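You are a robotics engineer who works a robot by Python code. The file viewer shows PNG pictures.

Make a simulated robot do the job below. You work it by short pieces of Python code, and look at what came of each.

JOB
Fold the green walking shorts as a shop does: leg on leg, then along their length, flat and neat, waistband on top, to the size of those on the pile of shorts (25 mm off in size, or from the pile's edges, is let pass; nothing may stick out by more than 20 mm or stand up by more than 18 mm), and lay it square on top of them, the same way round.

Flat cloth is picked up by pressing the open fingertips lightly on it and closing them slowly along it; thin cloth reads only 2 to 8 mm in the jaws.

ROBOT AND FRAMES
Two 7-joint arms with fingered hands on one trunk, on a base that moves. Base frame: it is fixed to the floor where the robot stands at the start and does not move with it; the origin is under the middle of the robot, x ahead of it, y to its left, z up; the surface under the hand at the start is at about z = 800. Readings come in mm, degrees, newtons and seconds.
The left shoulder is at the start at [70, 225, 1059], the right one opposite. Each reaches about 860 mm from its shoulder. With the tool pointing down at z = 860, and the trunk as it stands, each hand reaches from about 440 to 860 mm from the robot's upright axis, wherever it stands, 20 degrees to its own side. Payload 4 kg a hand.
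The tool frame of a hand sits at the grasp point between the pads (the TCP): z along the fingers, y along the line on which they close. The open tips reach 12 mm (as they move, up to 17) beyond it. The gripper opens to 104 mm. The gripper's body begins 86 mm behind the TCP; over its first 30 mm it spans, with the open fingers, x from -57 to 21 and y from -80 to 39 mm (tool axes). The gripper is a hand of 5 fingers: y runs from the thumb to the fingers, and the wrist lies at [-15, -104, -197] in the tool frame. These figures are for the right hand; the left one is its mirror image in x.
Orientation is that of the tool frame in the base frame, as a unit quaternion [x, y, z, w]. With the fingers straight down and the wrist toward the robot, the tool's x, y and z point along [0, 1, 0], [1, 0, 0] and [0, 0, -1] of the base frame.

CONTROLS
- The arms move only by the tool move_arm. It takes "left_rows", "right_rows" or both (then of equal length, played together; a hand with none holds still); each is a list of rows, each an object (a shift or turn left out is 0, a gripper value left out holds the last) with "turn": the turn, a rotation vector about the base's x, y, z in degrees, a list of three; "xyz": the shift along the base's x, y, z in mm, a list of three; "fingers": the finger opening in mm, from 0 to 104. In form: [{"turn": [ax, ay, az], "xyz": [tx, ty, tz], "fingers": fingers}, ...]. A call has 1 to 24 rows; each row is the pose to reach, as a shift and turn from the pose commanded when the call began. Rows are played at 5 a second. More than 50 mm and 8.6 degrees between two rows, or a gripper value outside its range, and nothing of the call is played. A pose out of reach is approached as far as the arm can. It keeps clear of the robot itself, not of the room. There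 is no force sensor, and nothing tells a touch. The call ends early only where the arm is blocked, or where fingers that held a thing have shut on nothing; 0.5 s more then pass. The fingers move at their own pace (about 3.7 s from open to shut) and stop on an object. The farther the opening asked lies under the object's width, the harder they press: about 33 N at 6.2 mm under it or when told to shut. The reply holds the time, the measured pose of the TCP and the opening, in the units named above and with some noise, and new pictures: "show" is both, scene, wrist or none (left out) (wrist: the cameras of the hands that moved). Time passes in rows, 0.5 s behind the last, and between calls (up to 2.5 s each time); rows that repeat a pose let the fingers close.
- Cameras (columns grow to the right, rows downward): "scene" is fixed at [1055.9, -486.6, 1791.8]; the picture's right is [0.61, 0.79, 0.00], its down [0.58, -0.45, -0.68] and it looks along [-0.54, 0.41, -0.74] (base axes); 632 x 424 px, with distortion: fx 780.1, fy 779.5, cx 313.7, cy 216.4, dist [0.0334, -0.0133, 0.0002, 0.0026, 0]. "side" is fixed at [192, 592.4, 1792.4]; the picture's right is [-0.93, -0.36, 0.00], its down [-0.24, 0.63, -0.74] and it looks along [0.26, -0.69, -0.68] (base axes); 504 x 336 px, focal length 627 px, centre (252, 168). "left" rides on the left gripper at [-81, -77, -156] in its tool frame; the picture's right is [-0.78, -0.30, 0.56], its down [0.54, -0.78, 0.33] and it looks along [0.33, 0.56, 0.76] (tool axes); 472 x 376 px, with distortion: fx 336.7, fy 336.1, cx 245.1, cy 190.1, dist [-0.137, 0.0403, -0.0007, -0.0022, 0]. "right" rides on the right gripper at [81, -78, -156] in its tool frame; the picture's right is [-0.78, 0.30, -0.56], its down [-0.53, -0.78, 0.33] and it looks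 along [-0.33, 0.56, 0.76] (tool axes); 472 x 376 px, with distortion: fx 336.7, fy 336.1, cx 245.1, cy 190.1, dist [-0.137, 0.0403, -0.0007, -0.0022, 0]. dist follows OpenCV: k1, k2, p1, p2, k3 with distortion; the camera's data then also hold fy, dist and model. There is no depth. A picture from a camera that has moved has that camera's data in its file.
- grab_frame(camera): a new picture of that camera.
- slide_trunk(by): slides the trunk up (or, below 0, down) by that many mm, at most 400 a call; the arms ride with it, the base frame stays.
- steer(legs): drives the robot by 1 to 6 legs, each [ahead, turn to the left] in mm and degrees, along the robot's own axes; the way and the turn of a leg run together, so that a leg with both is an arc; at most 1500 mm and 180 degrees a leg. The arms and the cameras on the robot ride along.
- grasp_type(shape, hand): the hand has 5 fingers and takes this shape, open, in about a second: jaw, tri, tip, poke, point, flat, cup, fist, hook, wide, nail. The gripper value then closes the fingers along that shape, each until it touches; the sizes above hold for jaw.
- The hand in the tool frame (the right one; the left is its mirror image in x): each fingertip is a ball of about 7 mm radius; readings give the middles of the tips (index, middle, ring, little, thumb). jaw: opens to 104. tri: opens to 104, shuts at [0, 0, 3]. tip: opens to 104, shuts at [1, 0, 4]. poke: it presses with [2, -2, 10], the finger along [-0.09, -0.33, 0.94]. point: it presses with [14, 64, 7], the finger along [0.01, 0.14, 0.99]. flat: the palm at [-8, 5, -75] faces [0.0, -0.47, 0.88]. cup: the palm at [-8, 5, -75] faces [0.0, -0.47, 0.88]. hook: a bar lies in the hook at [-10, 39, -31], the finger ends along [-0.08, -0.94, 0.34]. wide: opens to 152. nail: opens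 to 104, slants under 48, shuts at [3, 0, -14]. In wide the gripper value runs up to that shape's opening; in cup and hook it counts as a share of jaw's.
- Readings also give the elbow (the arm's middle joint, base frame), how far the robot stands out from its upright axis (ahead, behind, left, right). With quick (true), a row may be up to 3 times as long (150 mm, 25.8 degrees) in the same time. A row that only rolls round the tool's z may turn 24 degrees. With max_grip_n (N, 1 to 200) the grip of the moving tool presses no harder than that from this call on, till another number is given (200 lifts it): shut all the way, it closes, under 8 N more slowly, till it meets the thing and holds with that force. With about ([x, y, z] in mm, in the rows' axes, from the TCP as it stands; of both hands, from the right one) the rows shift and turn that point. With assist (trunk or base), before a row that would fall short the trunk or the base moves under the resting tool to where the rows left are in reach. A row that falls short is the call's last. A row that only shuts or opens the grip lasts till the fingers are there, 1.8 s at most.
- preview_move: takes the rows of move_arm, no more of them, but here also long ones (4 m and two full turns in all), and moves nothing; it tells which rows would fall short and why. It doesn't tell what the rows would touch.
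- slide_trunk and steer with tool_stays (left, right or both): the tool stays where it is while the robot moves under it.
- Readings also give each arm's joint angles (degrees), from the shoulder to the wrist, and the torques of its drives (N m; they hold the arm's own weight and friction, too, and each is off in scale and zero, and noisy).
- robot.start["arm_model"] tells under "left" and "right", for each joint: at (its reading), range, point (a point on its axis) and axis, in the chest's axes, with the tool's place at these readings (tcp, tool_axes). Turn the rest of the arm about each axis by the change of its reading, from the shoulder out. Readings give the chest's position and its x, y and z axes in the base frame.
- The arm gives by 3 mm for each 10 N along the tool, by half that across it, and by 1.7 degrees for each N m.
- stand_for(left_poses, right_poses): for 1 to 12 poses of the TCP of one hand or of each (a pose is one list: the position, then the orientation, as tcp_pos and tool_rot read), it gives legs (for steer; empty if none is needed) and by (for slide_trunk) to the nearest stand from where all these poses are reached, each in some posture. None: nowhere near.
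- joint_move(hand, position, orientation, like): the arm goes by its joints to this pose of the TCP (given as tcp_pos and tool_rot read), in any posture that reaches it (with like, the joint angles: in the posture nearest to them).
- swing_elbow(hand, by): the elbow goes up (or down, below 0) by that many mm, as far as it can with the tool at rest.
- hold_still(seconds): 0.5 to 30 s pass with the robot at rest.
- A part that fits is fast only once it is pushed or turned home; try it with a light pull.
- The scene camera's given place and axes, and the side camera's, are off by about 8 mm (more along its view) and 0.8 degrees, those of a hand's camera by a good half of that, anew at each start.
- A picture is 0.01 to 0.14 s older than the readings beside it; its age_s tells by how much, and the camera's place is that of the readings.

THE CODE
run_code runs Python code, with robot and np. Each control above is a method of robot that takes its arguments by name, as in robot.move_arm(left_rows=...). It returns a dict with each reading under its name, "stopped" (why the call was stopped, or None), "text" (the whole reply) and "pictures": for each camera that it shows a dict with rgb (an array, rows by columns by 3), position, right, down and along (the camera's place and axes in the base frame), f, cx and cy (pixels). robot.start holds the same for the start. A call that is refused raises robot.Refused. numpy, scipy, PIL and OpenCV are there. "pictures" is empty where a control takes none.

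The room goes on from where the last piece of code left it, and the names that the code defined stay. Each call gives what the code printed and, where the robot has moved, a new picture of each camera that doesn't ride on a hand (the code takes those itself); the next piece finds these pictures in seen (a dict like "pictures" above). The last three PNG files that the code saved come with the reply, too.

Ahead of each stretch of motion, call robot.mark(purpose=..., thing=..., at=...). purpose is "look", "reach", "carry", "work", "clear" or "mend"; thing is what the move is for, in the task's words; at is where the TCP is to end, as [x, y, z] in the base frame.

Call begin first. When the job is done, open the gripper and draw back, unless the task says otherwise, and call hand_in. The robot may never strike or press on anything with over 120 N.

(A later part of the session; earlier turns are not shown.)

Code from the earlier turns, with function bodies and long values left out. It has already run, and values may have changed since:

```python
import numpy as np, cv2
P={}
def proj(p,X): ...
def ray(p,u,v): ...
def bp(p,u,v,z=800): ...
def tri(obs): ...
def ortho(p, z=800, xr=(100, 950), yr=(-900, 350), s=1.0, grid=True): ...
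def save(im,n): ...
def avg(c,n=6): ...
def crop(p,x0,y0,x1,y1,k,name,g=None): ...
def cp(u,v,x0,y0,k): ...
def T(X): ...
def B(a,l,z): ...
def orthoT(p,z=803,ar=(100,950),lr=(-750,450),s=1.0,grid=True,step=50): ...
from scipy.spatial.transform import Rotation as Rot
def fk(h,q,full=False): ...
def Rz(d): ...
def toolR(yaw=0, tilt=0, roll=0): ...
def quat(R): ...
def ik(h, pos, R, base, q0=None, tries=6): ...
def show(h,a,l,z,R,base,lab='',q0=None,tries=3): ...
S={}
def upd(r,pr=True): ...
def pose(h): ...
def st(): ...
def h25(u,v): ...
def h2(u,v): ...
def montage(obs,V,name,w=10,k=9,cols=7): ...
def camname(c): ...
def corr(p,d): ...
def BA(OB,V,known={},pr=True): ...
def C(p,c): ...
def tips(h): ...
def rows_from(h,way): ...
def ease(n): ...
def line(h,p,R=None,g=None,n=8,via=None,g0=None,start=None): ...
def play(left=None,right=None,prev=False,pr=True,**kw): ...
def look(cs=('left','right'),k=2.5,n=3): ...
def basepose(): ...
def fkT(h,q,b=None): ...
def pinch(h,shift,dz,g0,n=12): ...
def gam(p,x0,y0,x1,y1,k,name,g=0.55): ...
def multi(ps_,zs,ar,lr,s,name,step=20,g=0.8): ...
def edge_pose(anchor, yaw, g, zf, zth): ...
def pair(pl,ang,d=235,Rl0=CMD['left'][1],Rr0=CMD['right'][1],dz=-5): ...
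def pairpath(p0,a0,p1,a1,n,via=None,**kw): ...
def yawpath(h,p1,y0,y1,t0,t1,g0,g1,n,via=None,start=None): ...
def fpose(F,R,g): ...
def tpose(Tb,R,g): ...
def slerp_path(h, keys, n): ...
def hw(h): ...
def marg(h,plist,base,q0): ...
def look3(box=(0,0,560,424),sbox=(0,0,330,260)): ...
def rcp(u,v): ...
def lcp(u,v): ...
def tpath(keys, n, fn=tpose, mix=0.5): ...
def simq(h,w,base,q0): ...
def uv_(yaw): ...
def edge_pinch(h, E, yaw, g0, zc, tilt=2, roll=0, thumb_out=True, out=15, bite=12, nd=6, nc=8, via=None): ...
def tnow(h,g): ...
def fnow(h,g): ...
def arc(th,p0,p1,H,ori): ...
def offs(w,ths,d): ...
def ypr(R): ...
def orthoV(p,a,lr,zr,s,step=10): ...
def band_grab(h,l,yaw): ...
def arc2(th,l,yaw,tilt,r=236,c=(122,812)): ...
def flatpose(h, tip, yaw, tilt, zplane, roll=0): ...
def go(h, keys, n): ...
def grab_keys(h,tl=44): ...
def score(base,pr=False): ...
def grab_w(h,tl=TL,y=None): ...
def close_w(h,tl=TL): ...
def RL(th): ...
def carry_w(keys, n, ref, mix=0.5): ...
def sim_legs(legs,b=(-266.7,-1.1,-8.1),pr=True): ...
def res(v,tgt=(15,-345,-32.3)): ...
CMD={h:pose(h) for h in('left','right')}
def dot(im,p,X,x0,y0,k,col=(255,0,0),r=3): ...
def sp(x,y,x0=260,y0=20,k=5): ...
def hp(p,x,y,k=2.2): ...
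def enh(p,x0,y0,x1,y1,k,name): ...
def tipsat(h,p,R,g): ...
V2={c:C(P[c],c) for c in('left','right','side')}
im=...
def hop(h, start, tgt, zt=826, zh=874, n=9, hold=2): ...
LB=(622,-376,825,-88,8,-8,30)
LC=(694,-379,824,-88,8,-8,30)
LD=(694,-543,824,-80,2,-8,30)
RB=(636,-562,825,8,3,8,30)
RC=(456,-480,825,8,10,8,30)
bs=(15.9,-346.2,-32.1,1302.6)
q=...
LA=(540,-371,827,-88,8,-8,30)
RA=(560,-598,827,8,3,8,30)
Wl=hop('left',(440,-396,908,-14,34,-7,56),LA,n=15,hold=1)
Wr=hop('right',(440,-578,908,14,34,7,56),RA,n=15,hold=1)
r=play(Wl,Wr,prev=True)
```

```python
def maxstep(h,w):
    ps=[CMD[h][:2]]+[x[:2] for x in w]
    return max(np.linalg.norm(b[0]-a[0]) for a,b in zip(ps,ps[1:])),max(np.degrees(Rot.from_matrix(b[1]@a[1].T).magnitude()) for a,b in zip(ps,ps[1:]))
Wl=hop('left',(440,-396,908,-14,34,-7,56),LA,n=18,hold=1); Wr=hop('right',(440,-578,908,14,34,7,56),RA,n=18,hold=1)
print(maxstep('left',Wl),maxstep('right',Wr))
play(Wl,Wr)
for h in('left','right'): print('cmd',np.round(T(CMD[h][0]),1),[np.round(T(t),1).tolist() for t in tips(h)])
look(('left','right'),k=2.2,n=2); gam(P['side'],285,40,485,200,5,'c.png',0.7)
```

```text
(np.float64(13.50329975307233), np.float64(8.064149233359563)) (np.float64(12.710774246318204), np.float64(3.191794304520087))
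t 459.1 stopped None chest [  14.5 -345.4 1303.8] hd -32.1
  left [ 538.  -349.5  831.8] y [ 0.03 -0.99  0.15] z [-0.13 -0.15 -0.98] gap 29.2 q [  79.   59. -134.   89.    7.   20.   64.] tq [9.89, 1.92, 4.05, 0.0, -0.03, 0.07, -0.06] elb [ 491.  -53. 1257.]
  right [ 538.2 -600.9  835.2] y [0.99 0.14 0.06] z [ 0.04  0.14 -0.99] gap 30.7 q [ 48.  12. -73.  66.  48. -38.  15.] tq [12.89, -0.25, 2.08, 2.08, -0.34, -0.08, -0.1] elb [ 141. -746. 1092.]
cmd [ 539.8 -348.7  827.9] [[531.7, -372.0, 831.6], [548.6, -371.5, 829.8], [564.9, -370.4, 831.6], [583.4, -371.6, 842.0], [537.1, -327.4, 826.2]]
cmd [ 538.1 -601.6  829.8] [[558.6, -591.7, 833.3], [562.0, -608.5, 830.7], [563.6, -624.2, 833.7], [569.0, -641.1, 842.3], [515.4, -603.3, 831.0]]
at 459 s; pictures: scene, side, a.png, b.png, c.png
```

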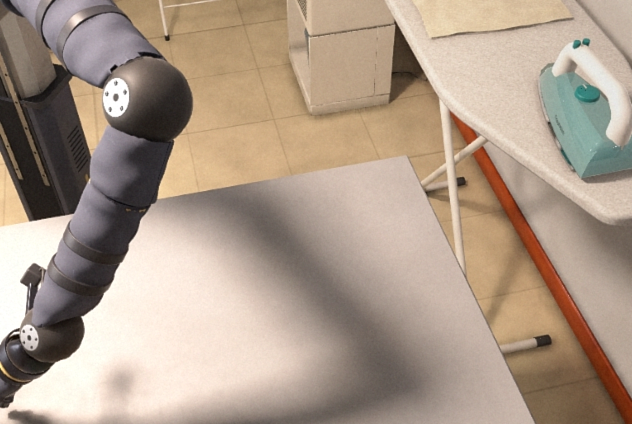

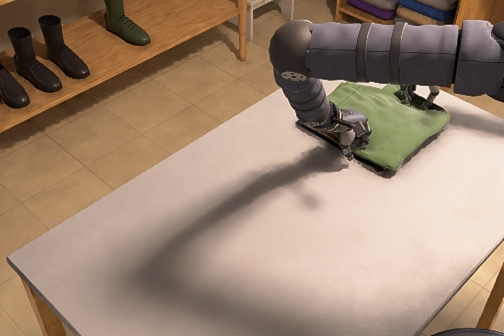

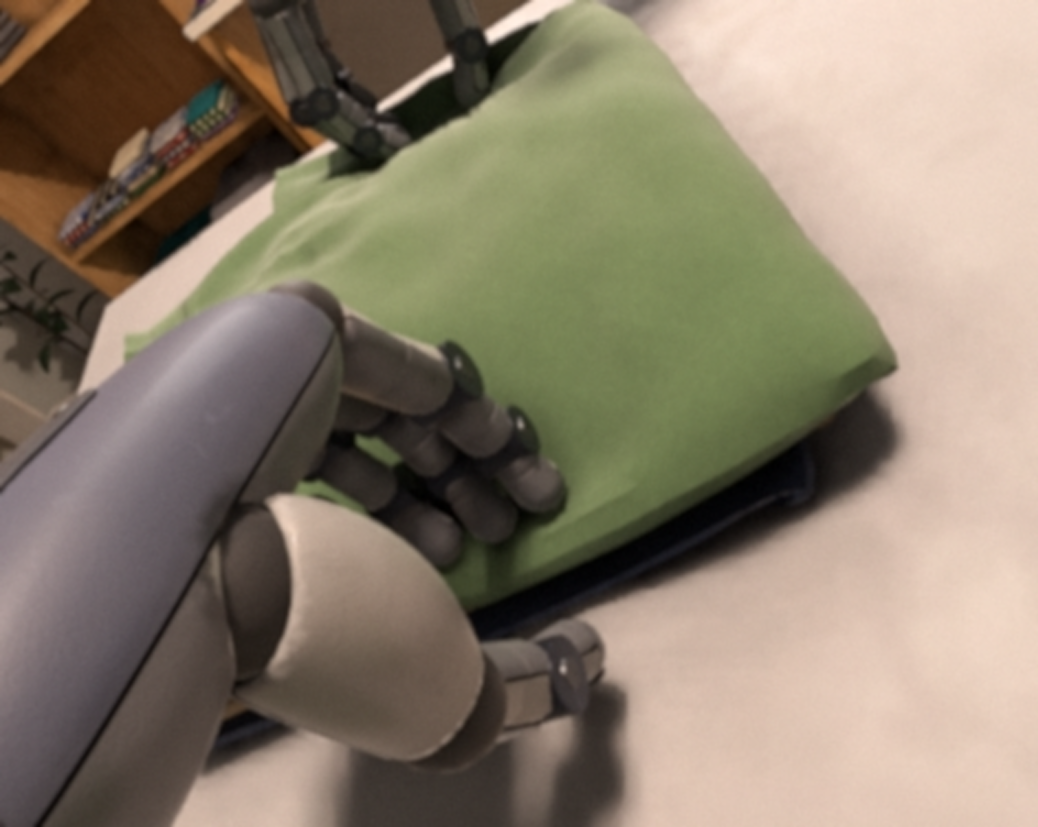

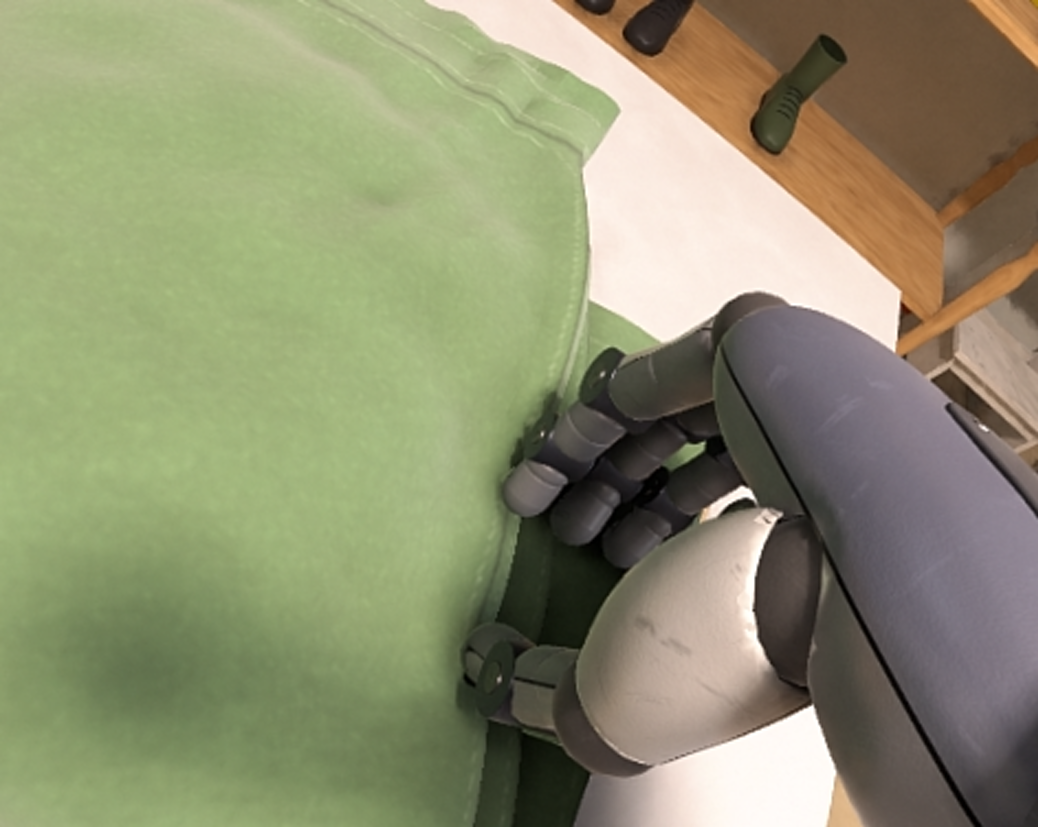

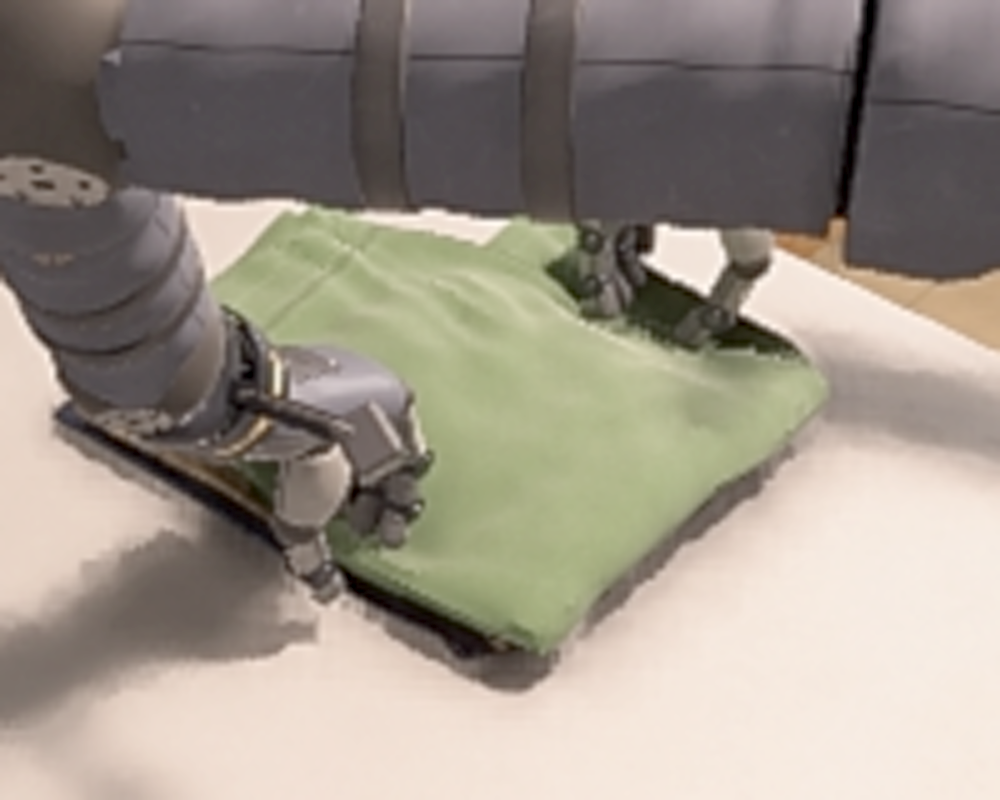

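```python
V3={c:C(P[c],c) for c in('left','right','side')}
X,e=tri([hp(V3['left'],896,368),sp(542,652,285,40,5)]); print('near-left corner',np.round(T(X)),e)
print('navy corner',[np.round(T(bp(*hp(V3['left'],812,492),z))).tolist() for z in(803,807,811)],'tan',[np.round(T(bp(*hp(V3['left'],828,420),z))).tolist() for z in(815,820)])
LB=(620,-377,826,-88,8,-8,30); RB=(634,-561,826,8,3,8,30)
Wl=hop('left',LA,LB,n=10,hold=1); Wr=hop('right',RA,RB,n=10,hold=1)
print(maxstep('left',Wl),maxstep('right',Wr))
r=play(Wl,Wr,prev=True)
if 'every row' in r['text']:
    play(Wl,Wr)
    for h in('left','right'): print('cmd',np.round(T(CMD[h][0]),1),[np.round(T(t),1).tolist() for t in tips(h)])
    look(('left','right'),k=2.2,n=2); gam(P['side'],285,40,485,200,5,'c.png',0.7)
```

```text
near-left corner [ 441. -359.  826.] [0.6838950536542481, 0.68389505365416]
navy corner [[472.0, -351.0, 803.0], [472.0, -349.0, 807.0], [472.0, -347.0, 811.0]] tan [[460.0, -361.0, 815.0], [460.0, -358.0, 820.0]]
(np.float64(20.71220826632616), np.float64(0.0)) (np.float64(21.034831921117792), np.float64(0.0))
every row is in reach
left fingertips at the last pose, as now bent (base frame): [[417.0, -587.0, 827.0], [432.0, -594.0, 825.0], [448.0, -599.0, 827.0], [464.0, -607.0, 837.0], [438.0, -548.0, 821.0]]
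right fingertips at the last pose, as now bent (base frame): [[365.0, -758.0, 828.0], [361.0, -775.0, 825.0], [356.0, -791.0, 827.0], [354.0, -809.0, 837.0], [320.0, -753.0, 825.0]]
t 461.9 stopped None chest [  14.3 -345.7 1302.5] hd -32.1
  left [ 618.2 -355.9  830.6] y [ 0.03 -0.99  0.15] z [-0.13 -0.15 -0.98] gap 29.2 q [  72.   54. -120.   69.   -9.   34.   80.] tq [11.7, 4.12, 3.87, -1.21, -0.14, -0.05, -0.07] elb [ 495.  -77. 1227.]
  right [ 612.5 -564.   835. ] y [0.99 0.14 0.06] z [ 0.04  0.14 -0.99] gap 31.1 q [ 58.  -6. -84.  37.  68. -30.   5.] tq [13.75, -1.42, 1.05, 1.38, -0.44, -0.09, -0.19] elb [ 220. -676. 1132.]
cmd [ 619.8 -354.7  826.9] [[612.4, -379.1, 831.0], [628.8, -377.9, 828.6], [645.1, -376.8, 830.4], [663.6, -378.0, 840.7], [617.3, -333.9, 825.0]]
cmd [ 612.1 -564.6  828.8] [[632.9, -554.8, 833.0], [636.4, -570.8, 832.2], [637.9, -587.3, 833.4], [643.4, -604.2, 842.1], [590.3, -566.5, 830.4]]
at 462 s; pictures: scene, side, a.png, b.png, c.png
```

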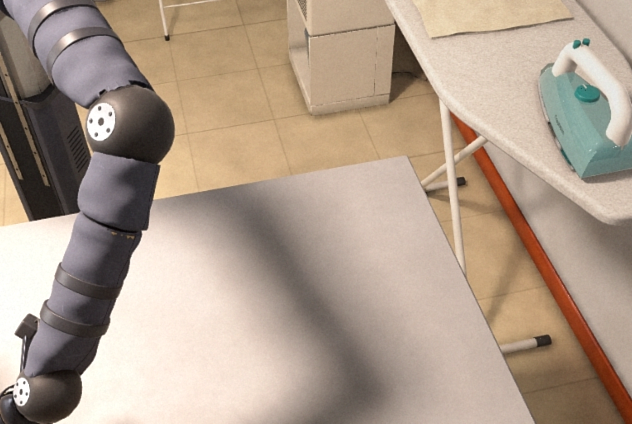

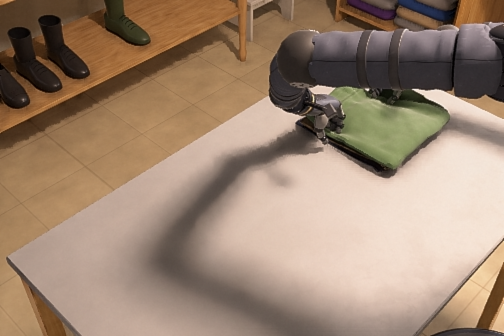

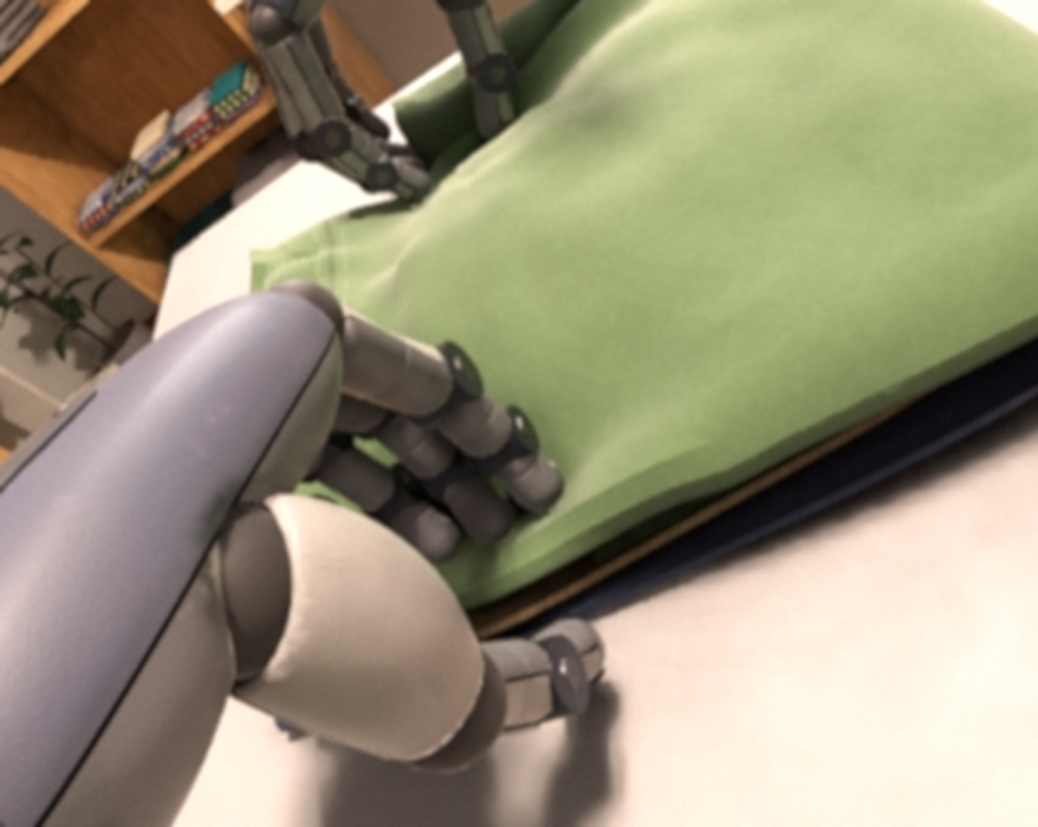

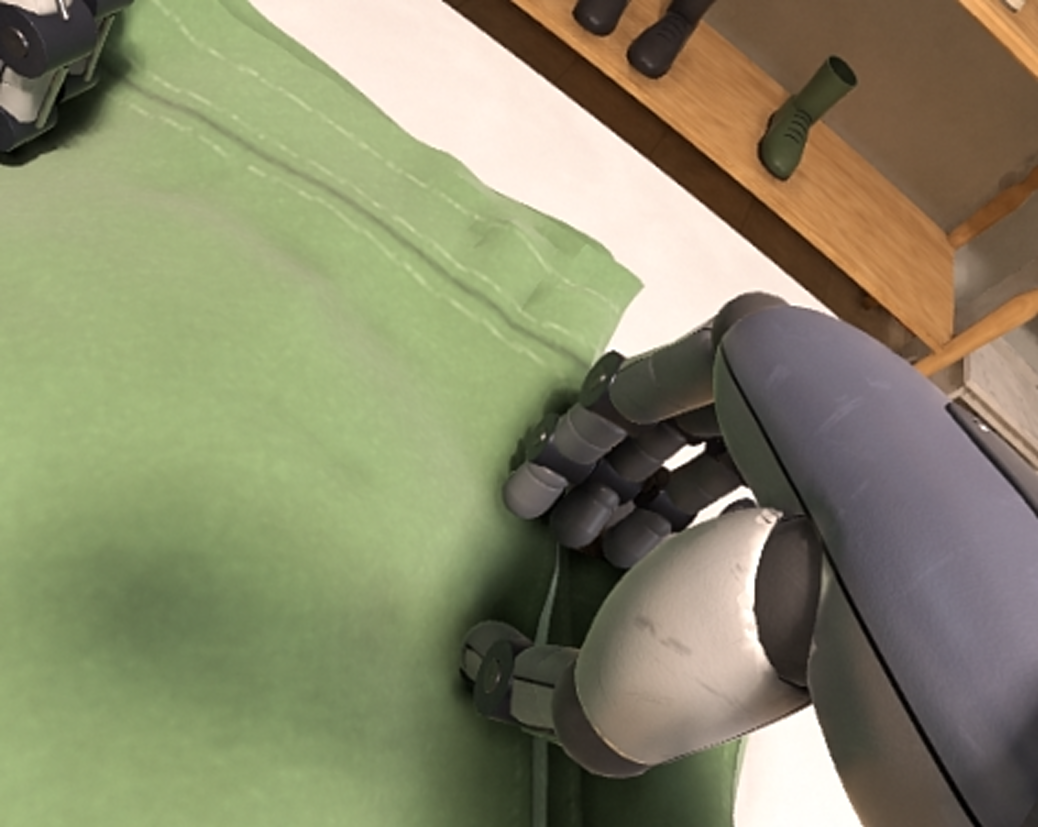

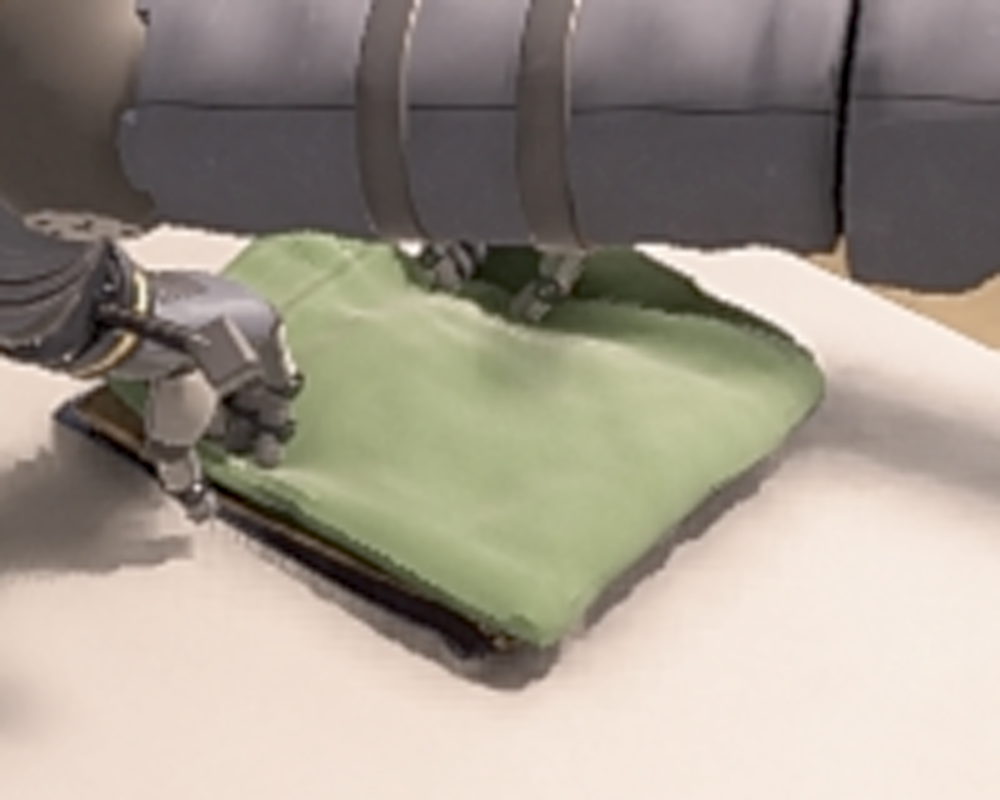

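```python
LC=(688,-381,825,-88,8,-8,30)
Wl=hop('left',LB,LC,n=10,hold=1)
Wr=tpath([RB,(633,-562,860,8,4,8,30),(615,-585,905,10,8,8,30),(585,-625,930,14,12,8,30)],11,fn=fpose,mix=0.4)
print(maxstep('left',Wl),maxstep('right',Wr))
r=play(Wl,Wr,prev=True)
if 'every row' in r['text']:
    play(Wl,Wr)
    for h in('left','right'): print('cmd',np.round(T(CMD[h][0]),1),[np.round(T(t),1).tolist() for t in tips(h)])
    look(('left','right'),k=2.2,n=3); gam(P['side'],285,40,485,200,5,'c.png',0.7)
```

```text
(np.float64(19.40560096488104), np.float64(0.0)) (np.float64(15.918149773005636), np.float64(1.5028955711105874))
every row is in reach
left fingertips at the last pose, as now bent (base frame): [[478.0, -617.0, 826.0], [494.0, -624.0, 824.0], [509.0, -631.0, 826.0], [525.0, -637.0, 836.0], [499.0, -578.0, 820.0]]
right fingertips at the last pose, as now bent (base frame): [[294.0, -798.0, 932.0], [292.0, -815.0, 929.0], [289.0, -831.0, 931.0], [287.0, -849.0, 941.0], [251.0, -797.0, 923.0]]
t 465.1 stopped None chest [  15.4 -345.8 1302.1] hd -32.1
  left [ 686.5 -360.2  829.6] y [ 0.03 -0.99  0.15] z [-0.13 -0.15 -0.98] gap 28.9 q [  68.   44. -117.   44.   -6.   49.   80.] tq [14.27, 3.61, 3.41, -1.91, 0.01, -0.08, -0.08] elb [ 503. -130. 1201.]
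  right [ 562.4 -631.2  930.7] y [0.95 0.23 0.21] z [ 0.16  0.19 -0.97] gap 28.5 q [ 62.  20. -82.  73.  66. -31.   9.] tq [17.59, -0.73, 6.34, 2.62, -0.05, 0.92, -0.09] elb [ 145. -802. 1157.]
cmd [ 687.8 -358.7  825.9] [[680.9, -381.8, 830.0], [697.8, -381.1, 828.5], [713.7, -382.3, 829.1], [732.0, -382.3, 839.6], [685.6, -338.1, 824.0]]
cmd [ 563.5 -630.9  929.3] [[582.5, -619.7, 931.6], [588.7, -635.9, 929.5], [590.0, -651.9, 932.3], [595.9, -668.5, 941.3], [541.2, -636.6, 923.5]]
at 465 s; pictures: scene, side, a.png, b.png, c.png
```

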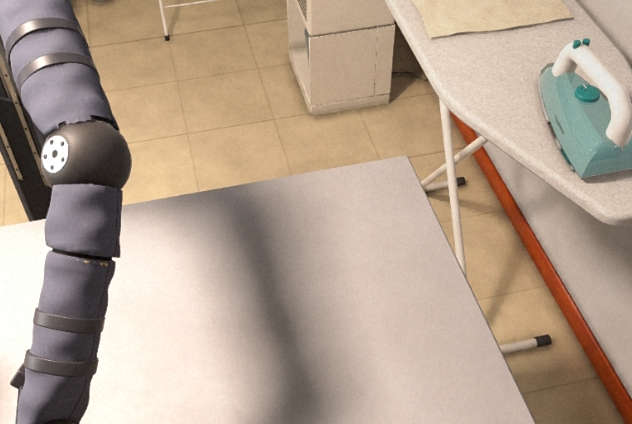

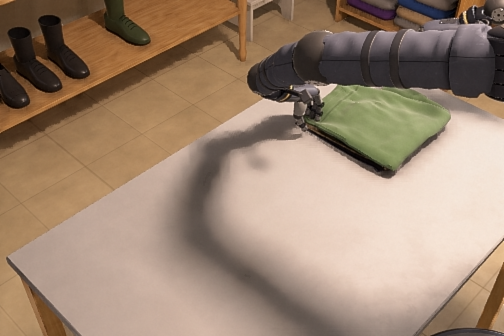

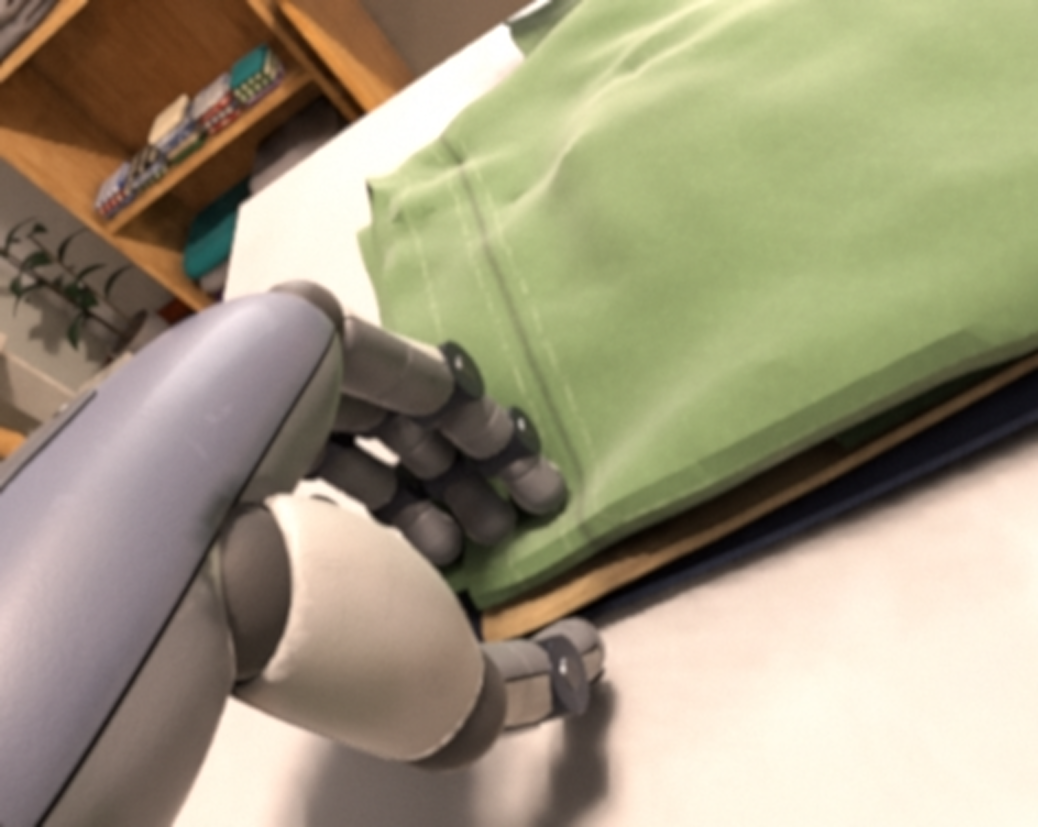

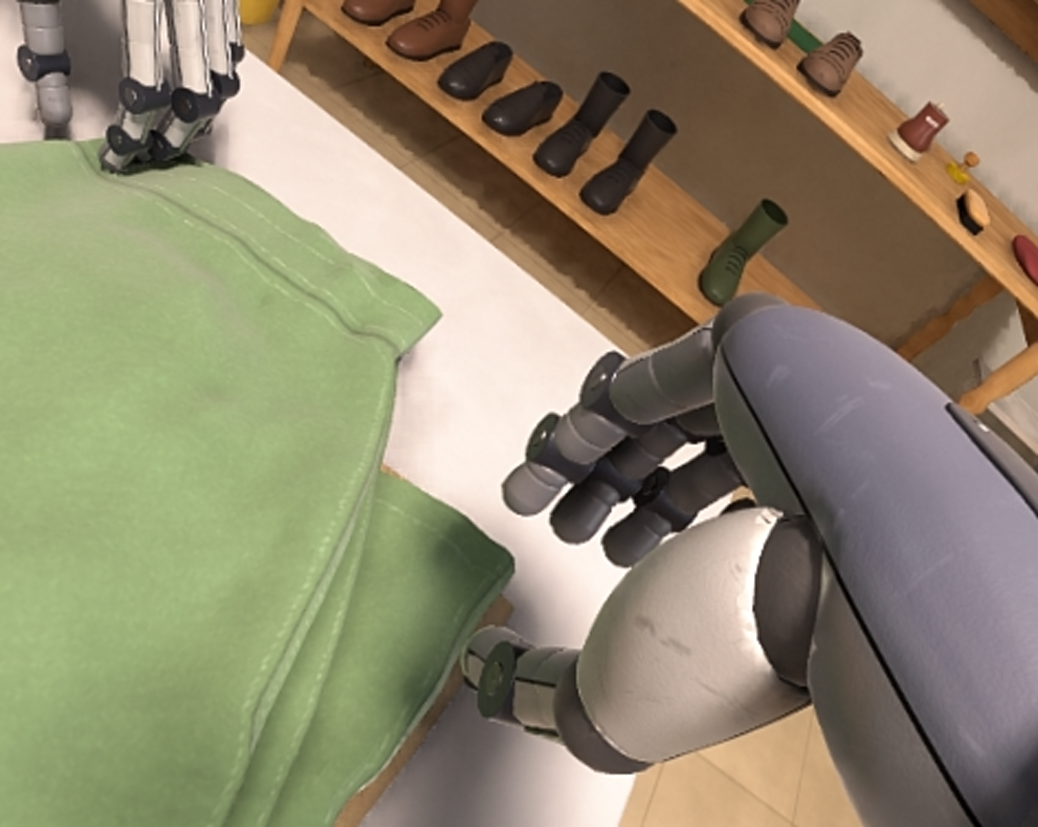

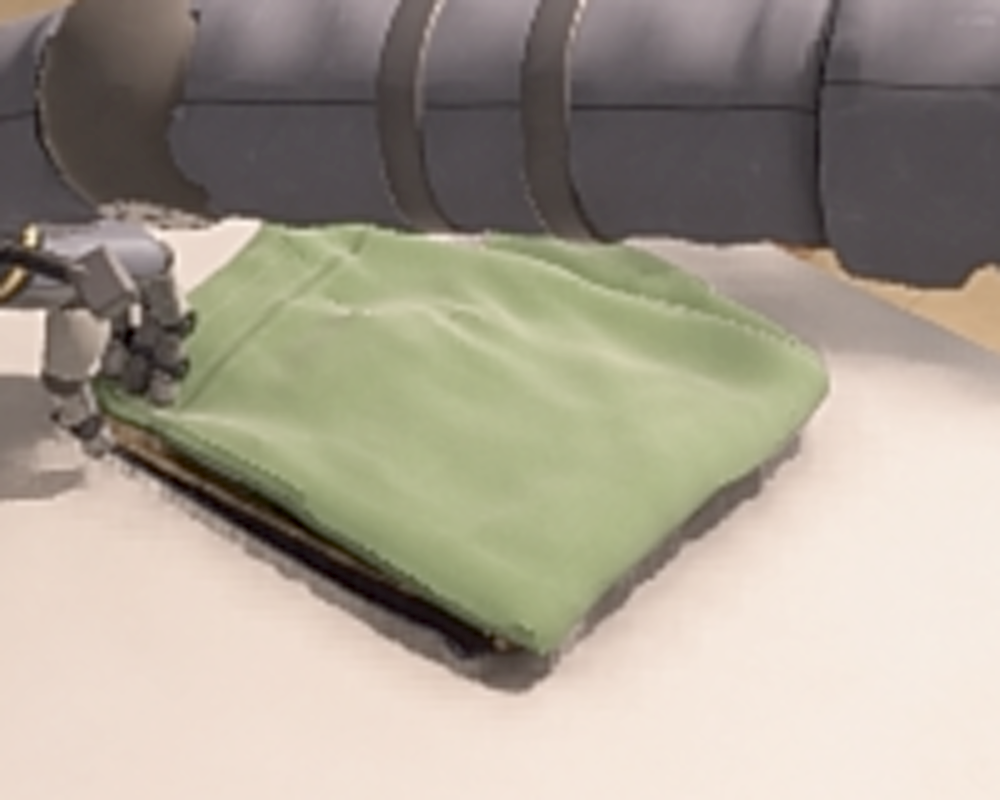

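```python
V4={c:C(P[c],c) for c in('left','right','side')}
print([np.round(T(V4[c]['position'])).tolist() for c in V4])
for nm,o in(('band R',[hp(V4['left'],367,180),hp(V4['right'],442,314)]),('band R seam',[hp(V4['left'],447,136),hp(V4['right'],398,358)]),('hem',[hp(V4['left'],506,22),hp(V4['right'],514,562)])):
    X,e=tri(o); print(nm,np.round(T(X)),np.round(e,1))
print('band L top',[np.round(T(bp(*hp(V4['left'],466,590),z))).tolist() for z in(826,832)],'low',[np.round(T(bp(*hp(V4['left'],482,612),z))).tolist() for z in(820,825)])
print('tan hem corner',[np.round(T(bp(*hp(V4['right'],512,604),z))).tolist() for z in(815,820)])
multi([V4['left'],V4['right']],[825,845],(500,760),(-680,-330),2.0,'a.png',20)
```

```text
[[624.0, -265.0, 979.0], [446.0, -600.0, 1079.0], [-55.0, 621.0, 1792.0]]
band R [ 715. -551.  850.] [1. 1.]
band R seam [ 677. -552.  846.] [0.8 0.8]
hem [ 636. -645.  837.] [1. 1.]
band L top [[711.0, -365.0, 826.0], [708.0, -361.0, 832.0]] low [[711.0, -361.0, 820.0], [708.0, -358.0, 825.0]]
tan hem corner [[633.0, -658.0, 815.0], [630.0, -657.0, 820.0]]
at 465 s; pictures: a.png
```

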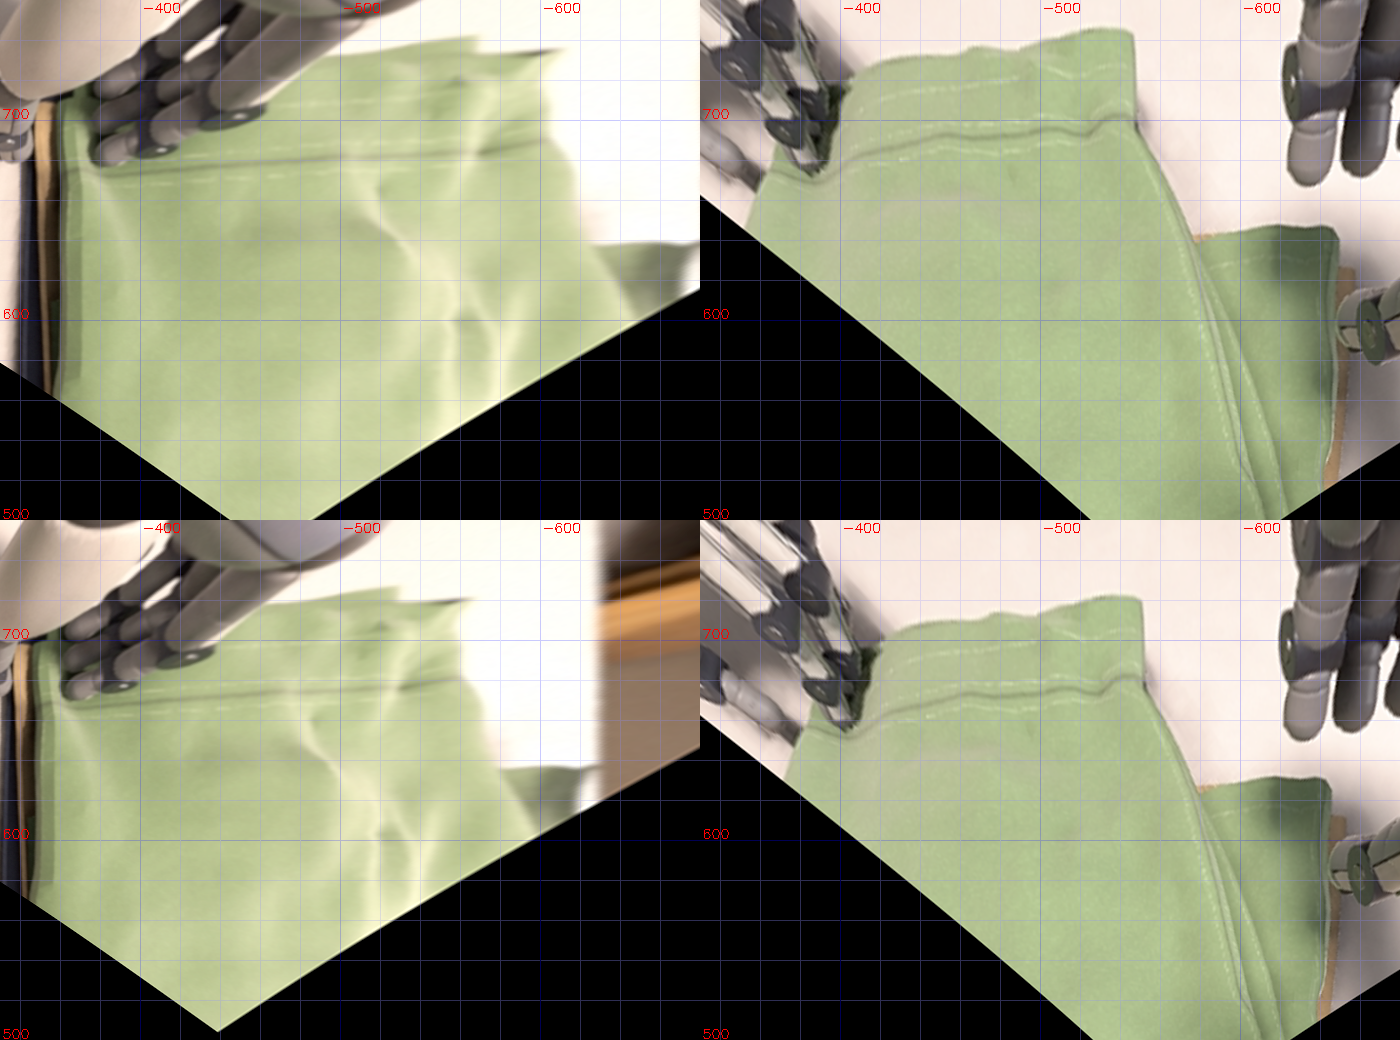

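```python
R=toolR(-88,8,-8)
Wl=[fpose(B(688+d,-381,z),R,30) for d,z in[(1,826),(3.5,826),(6.5,826),(9.5,826),(12,826),(13,826)]]
r=play(Wl,None,prev=True)
if 'every row' in r['text']:
    robot.mark(purpose='work',thing='the green shorts, squared with the pile',at=Wl[-1][0].tolist())
    play(Wl,None)
    print('cmd',np.round(T(CMD['left'][0]),1),[np.round(T(t),1).tolist() for t in tips('left')])
    look(('left','right'),k=2.2,n=3); gam(P['side'],285,40,485,200,5,'c.png',0.7)
```

```text
every row is in reach
left fingertips at the last pose, as now bent (base frame): [[490.0, -623.0, 827.0], [506.0, -628.0, 826.0], [520.0, -636.0, 827.0], [537.0, -642.0, 837.0], [511.0, -583.0, 821.0]]
t 466.9 stopped None chest [  14.8 -345.9 1302.1] hd -32.1
  left [ 698.1 -359.6  829.8] y [ 0.03 -0.99  0.15] z [-0.13 -0.15 -0.98] gap 30.7 q [  67.   41. -116.   38.   -6.   54.   80.] tq [15.87, 3.53, 3.68, -3.59, 0.16, -0.42, -0.05] elb [ 502. -144. 1192.]
  right [ 562.2 -631.2  930.9] y [0.95 0.23 0.21] z [ 0.16  0.19 -0.97] gap 28.5 q [ 62.  20. -82.  73.  66. -31.   9.] tq [17.33, -0.24, 6.14, 2.87, -0.03, 0.99, -0.03] elb [ 146. -802. 1157.]
cmd [ 700.8 -358.7  826.9] [[692.6, -382.4, 829.7], [709.6, -381.6, 826.9], [725.2, -381.8, 829.2], [743.5, -381.8, 839.7], [697.2, -337.5, 824.2]]
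at 467 s; pictures: scene, side, a.png, b.png, c.png
```

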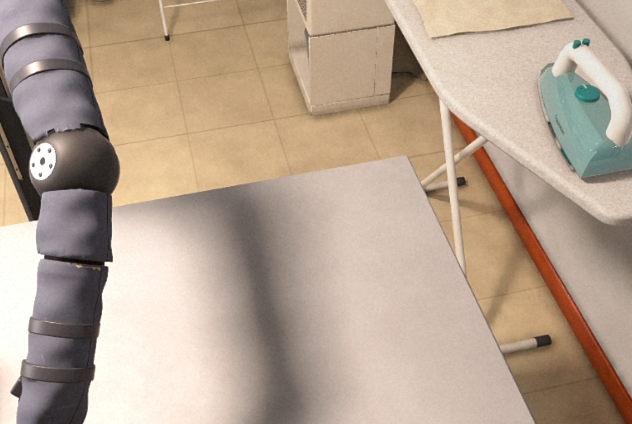

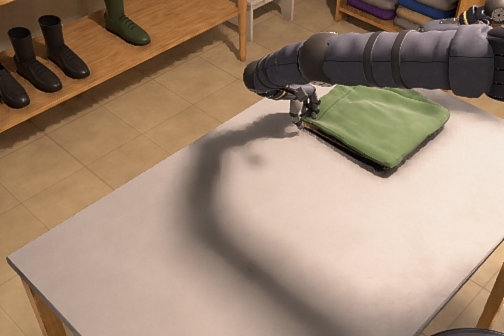

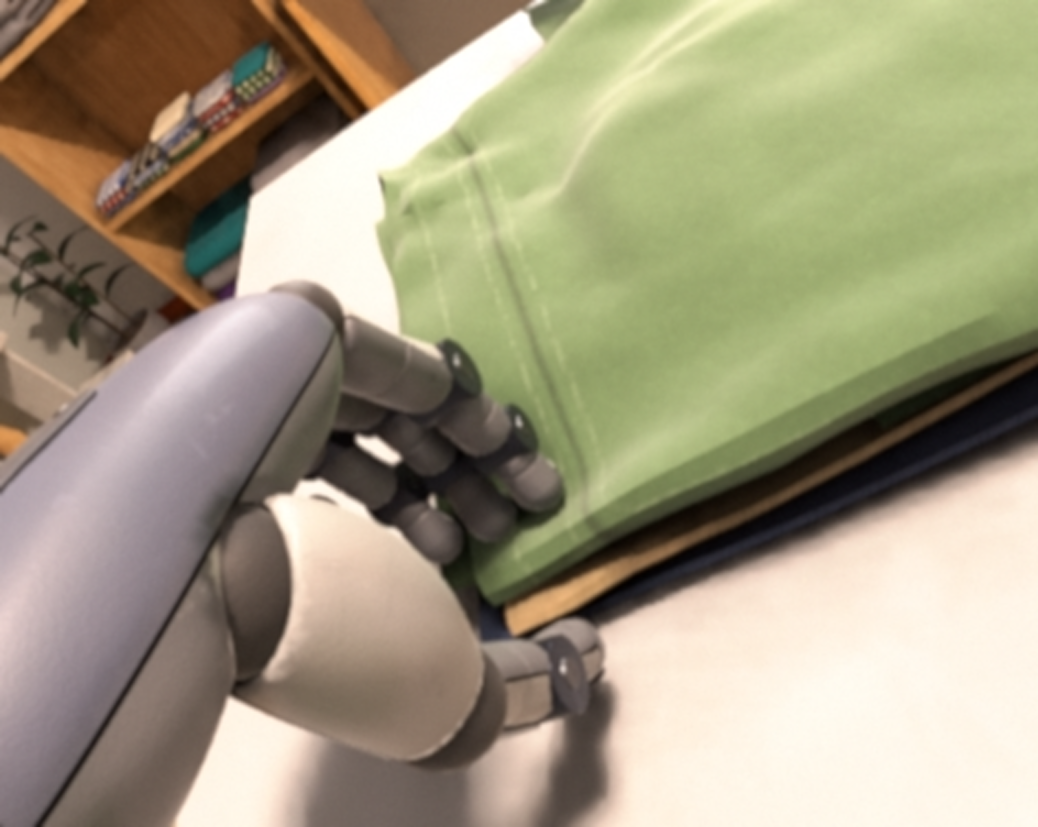

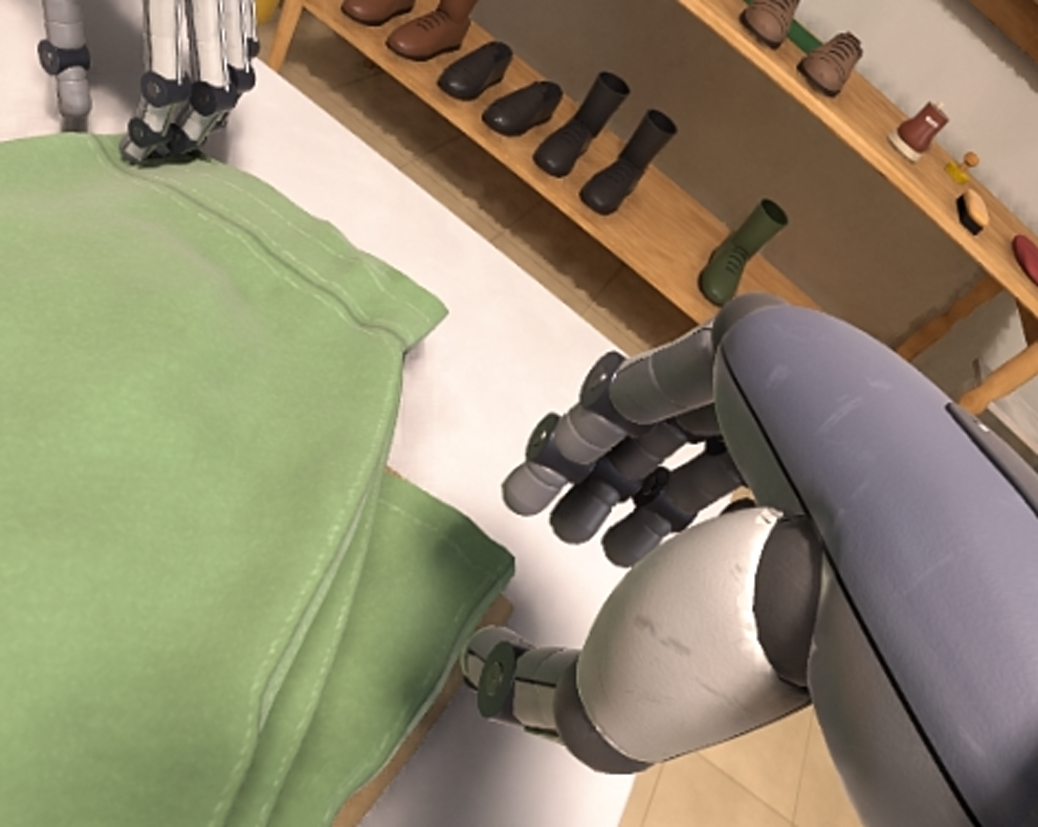

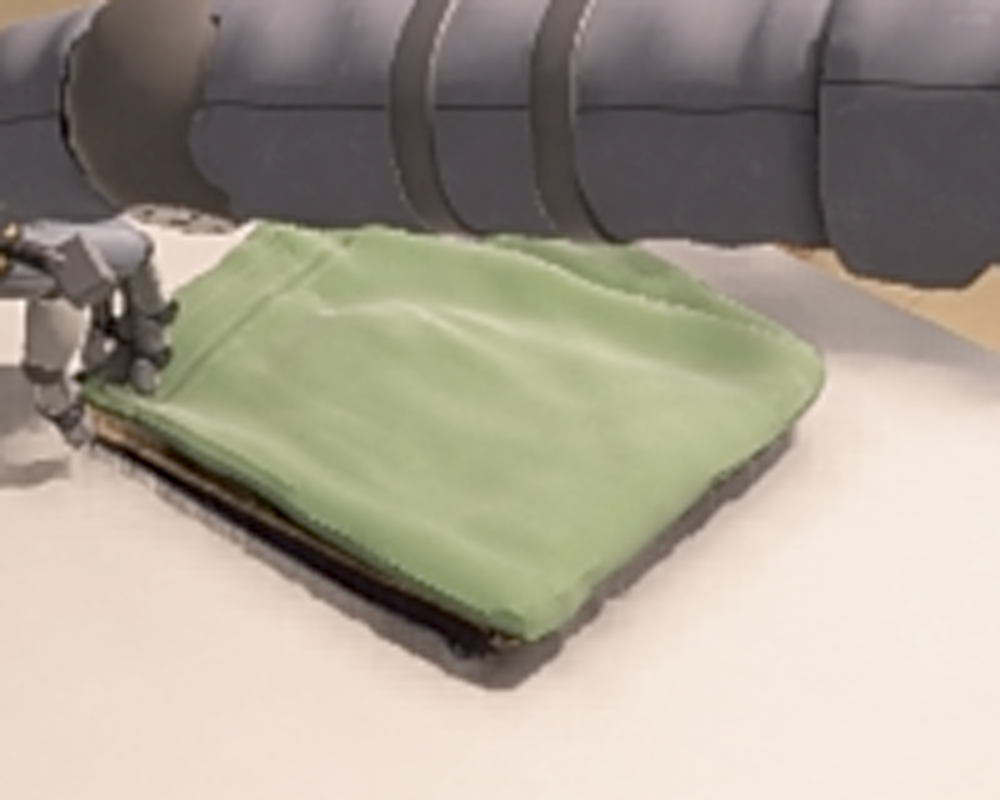

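```python
V5={c:C(P[c],c) for c in('left','right','side')}
print('tan far-left',[np.round(T(bp(*hp(V5['left'],505,610),z))).tolist() for z in(815,820)])
print('band L',[np.round(T(bp(*hp(V5['left'],472,572),z))).tolist() for z in(826,832)],[np.round(T(bp(*hp(V5['left'],492,603),z))).tolist() for z in(821,826)])
print('lower',[np.round(T(bp(*hp(V5['left'],448,572),z))).tolist() for z in(818,823)])
print('near-left',[np.round(T(bp(*sp(533,638,285,40,5),z))).tolist() for z in(826,)])
X,e=tri([hp(V5['left'],379,175),hp(V5['right'],448,312)]); print('band R',np.round(T(X)),e)
gam(P['left'],160,200,290,310,8,'a.png',0.5)
LC2=(701,-381,826,-88,8,-8,30); LD=(690,-543,825,-82,2,-8,30)
Wl=hop('left',LC2,LD,n=13,hold=1,zh=880)
print(maxstep('left',Wl))
r=play(Wl,None,prev=True)
print([np.round(T(Wl[-1][0]+Wl[-1][1]@np.array(x))).tolist() for x in([-81,-77,-156],[0,74,0],[0,39,-90])],[np.round(T(CMD['right'][0]+CMD['right'][1]@np.array(x))).tolist() for x in([81,-78,-156],[24,39,-90])])
```

```text
tan far-left [[718.0, -361.0, 815.0], [716.0, -358.0, 820.0]]
band L [[720.0, -369.0, 826.0], [717.0, -365.0, 832.0]] [[719.0, -361.0, 821.0], [716.0, -358.0, 826.0]]
lower [[733.0, -378.0, 818.0], [730.0, -375.0, 823.0]]
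near-left [[449.0, -365.0, 826.0]]
band R [ 722. -552.  848.] [1.0599110973949852, 1.0599110973952437]
(np.float64(26.362110785998443), np.float64(1.4725475994343846))
every row is in reach
left fingertips at the last pose, as now bent (base frame): [[416.0, -768.0, 826.0], [432.0, -774.0, 824.0], [448.0, -778.0, 826.0], [464.0, -784.0, 835.0], [434.0, -726.0, 825.0]]
[[618.0, -447.0, 991.0], [698.0, -594.0, 831.0], [705.0, -555.0, 919.0]] [[442.0, -601.0, 1075.0], [579.0, -615.0, 1028.0]]
at 467 s; pictures: scene, side, a.png
```

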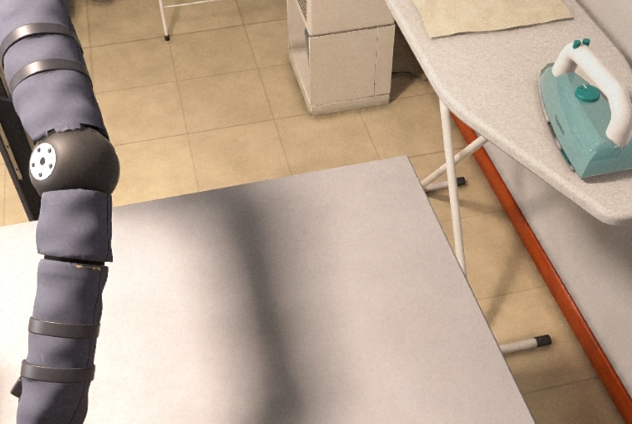

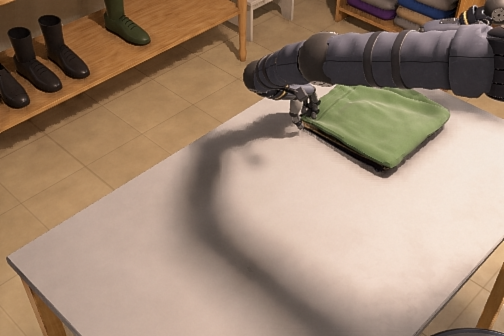

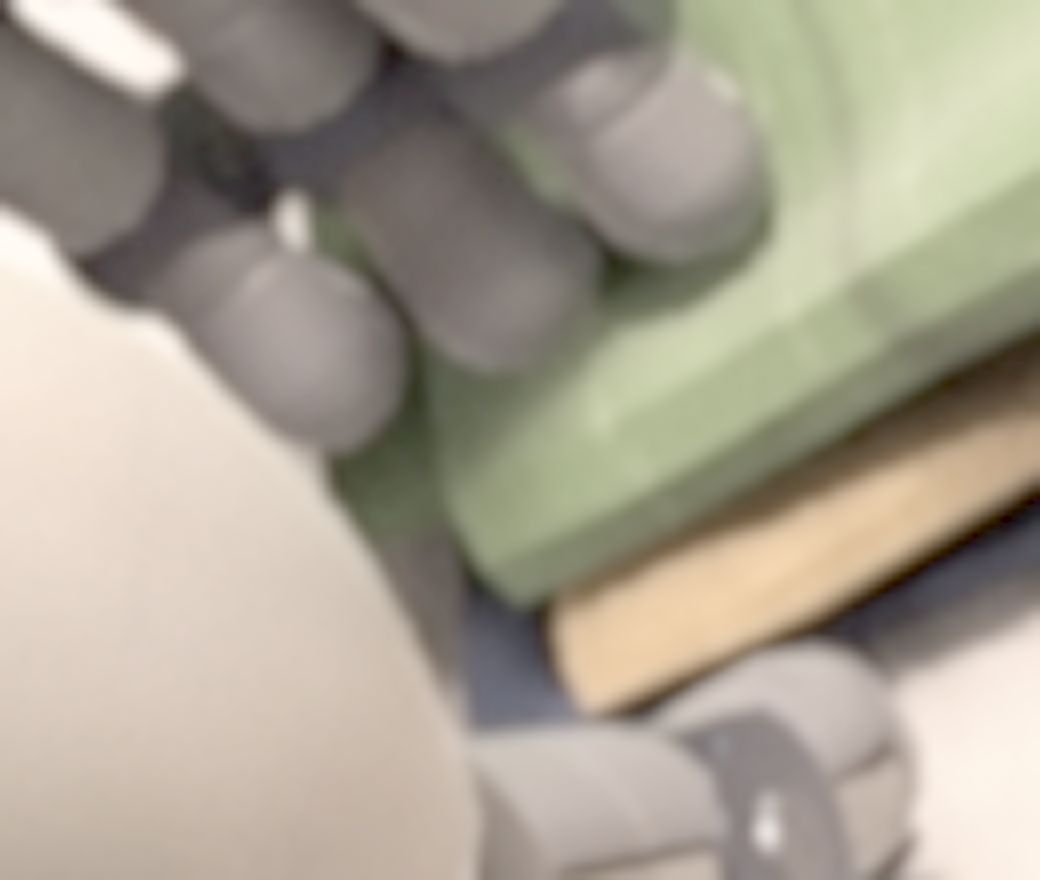

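```python
LD=(690,-541,825,-82,2,-8,30)
Wl=hop('left',LC2,LD,n=13,hold=1,zh=880)
robot.mark(purpose='work',thing='the waistband of the green shorts, patted flat',at=Wl[-1][0].tolist())
play(Wl,None)
print('cmd',np.round(T(CMD['left'][0]),1),[np.round(T(t),1).tolist() for t in tips('left')])
look(('left','right'),k=2.2,n=4); gam(P['side'],285,40,485,200,5,'c.png',0.7)
```

```text
t 470.3 stopped None chest [  15.3 -345.6 1302.8] hd -32.1
  left [ 686.5 -519.8  833.1] y [ 0.14 -0.99  0.04] z [-0.13 -0.06 -0.99] gap 30.3 q [  71.   22. -123.   32.  -12.   41.  103.] tq [16.19, 1.38, 2.33, -2.15, -0.17, -0.32, -0.07] elb [ 500. -256. 1193.]
  right [ 562.7 -630.7  930.3] y [0.95 0.23 0.21] z [ 0.17  0.18 -0.97] gap 28.5 q [ 62.  20. -82.  73.  66. -31.  10.] tq [17.33, -0.59, 6.29, 2.71, -0.05, 0.86, -0.05] elb [ 145. -802. 1156.]
cmd [ 687.5 -519.   828.2] [[682.3, -542.0, 831.4], [700.1, -540.1, 827.9], [717.0, -538.9, 829.9], [734.1, -538.0, 840.5], [683.2, -497.4, 829.9]]
at 470 s; pictures: scene, side, a.png, b.png, c.png
```

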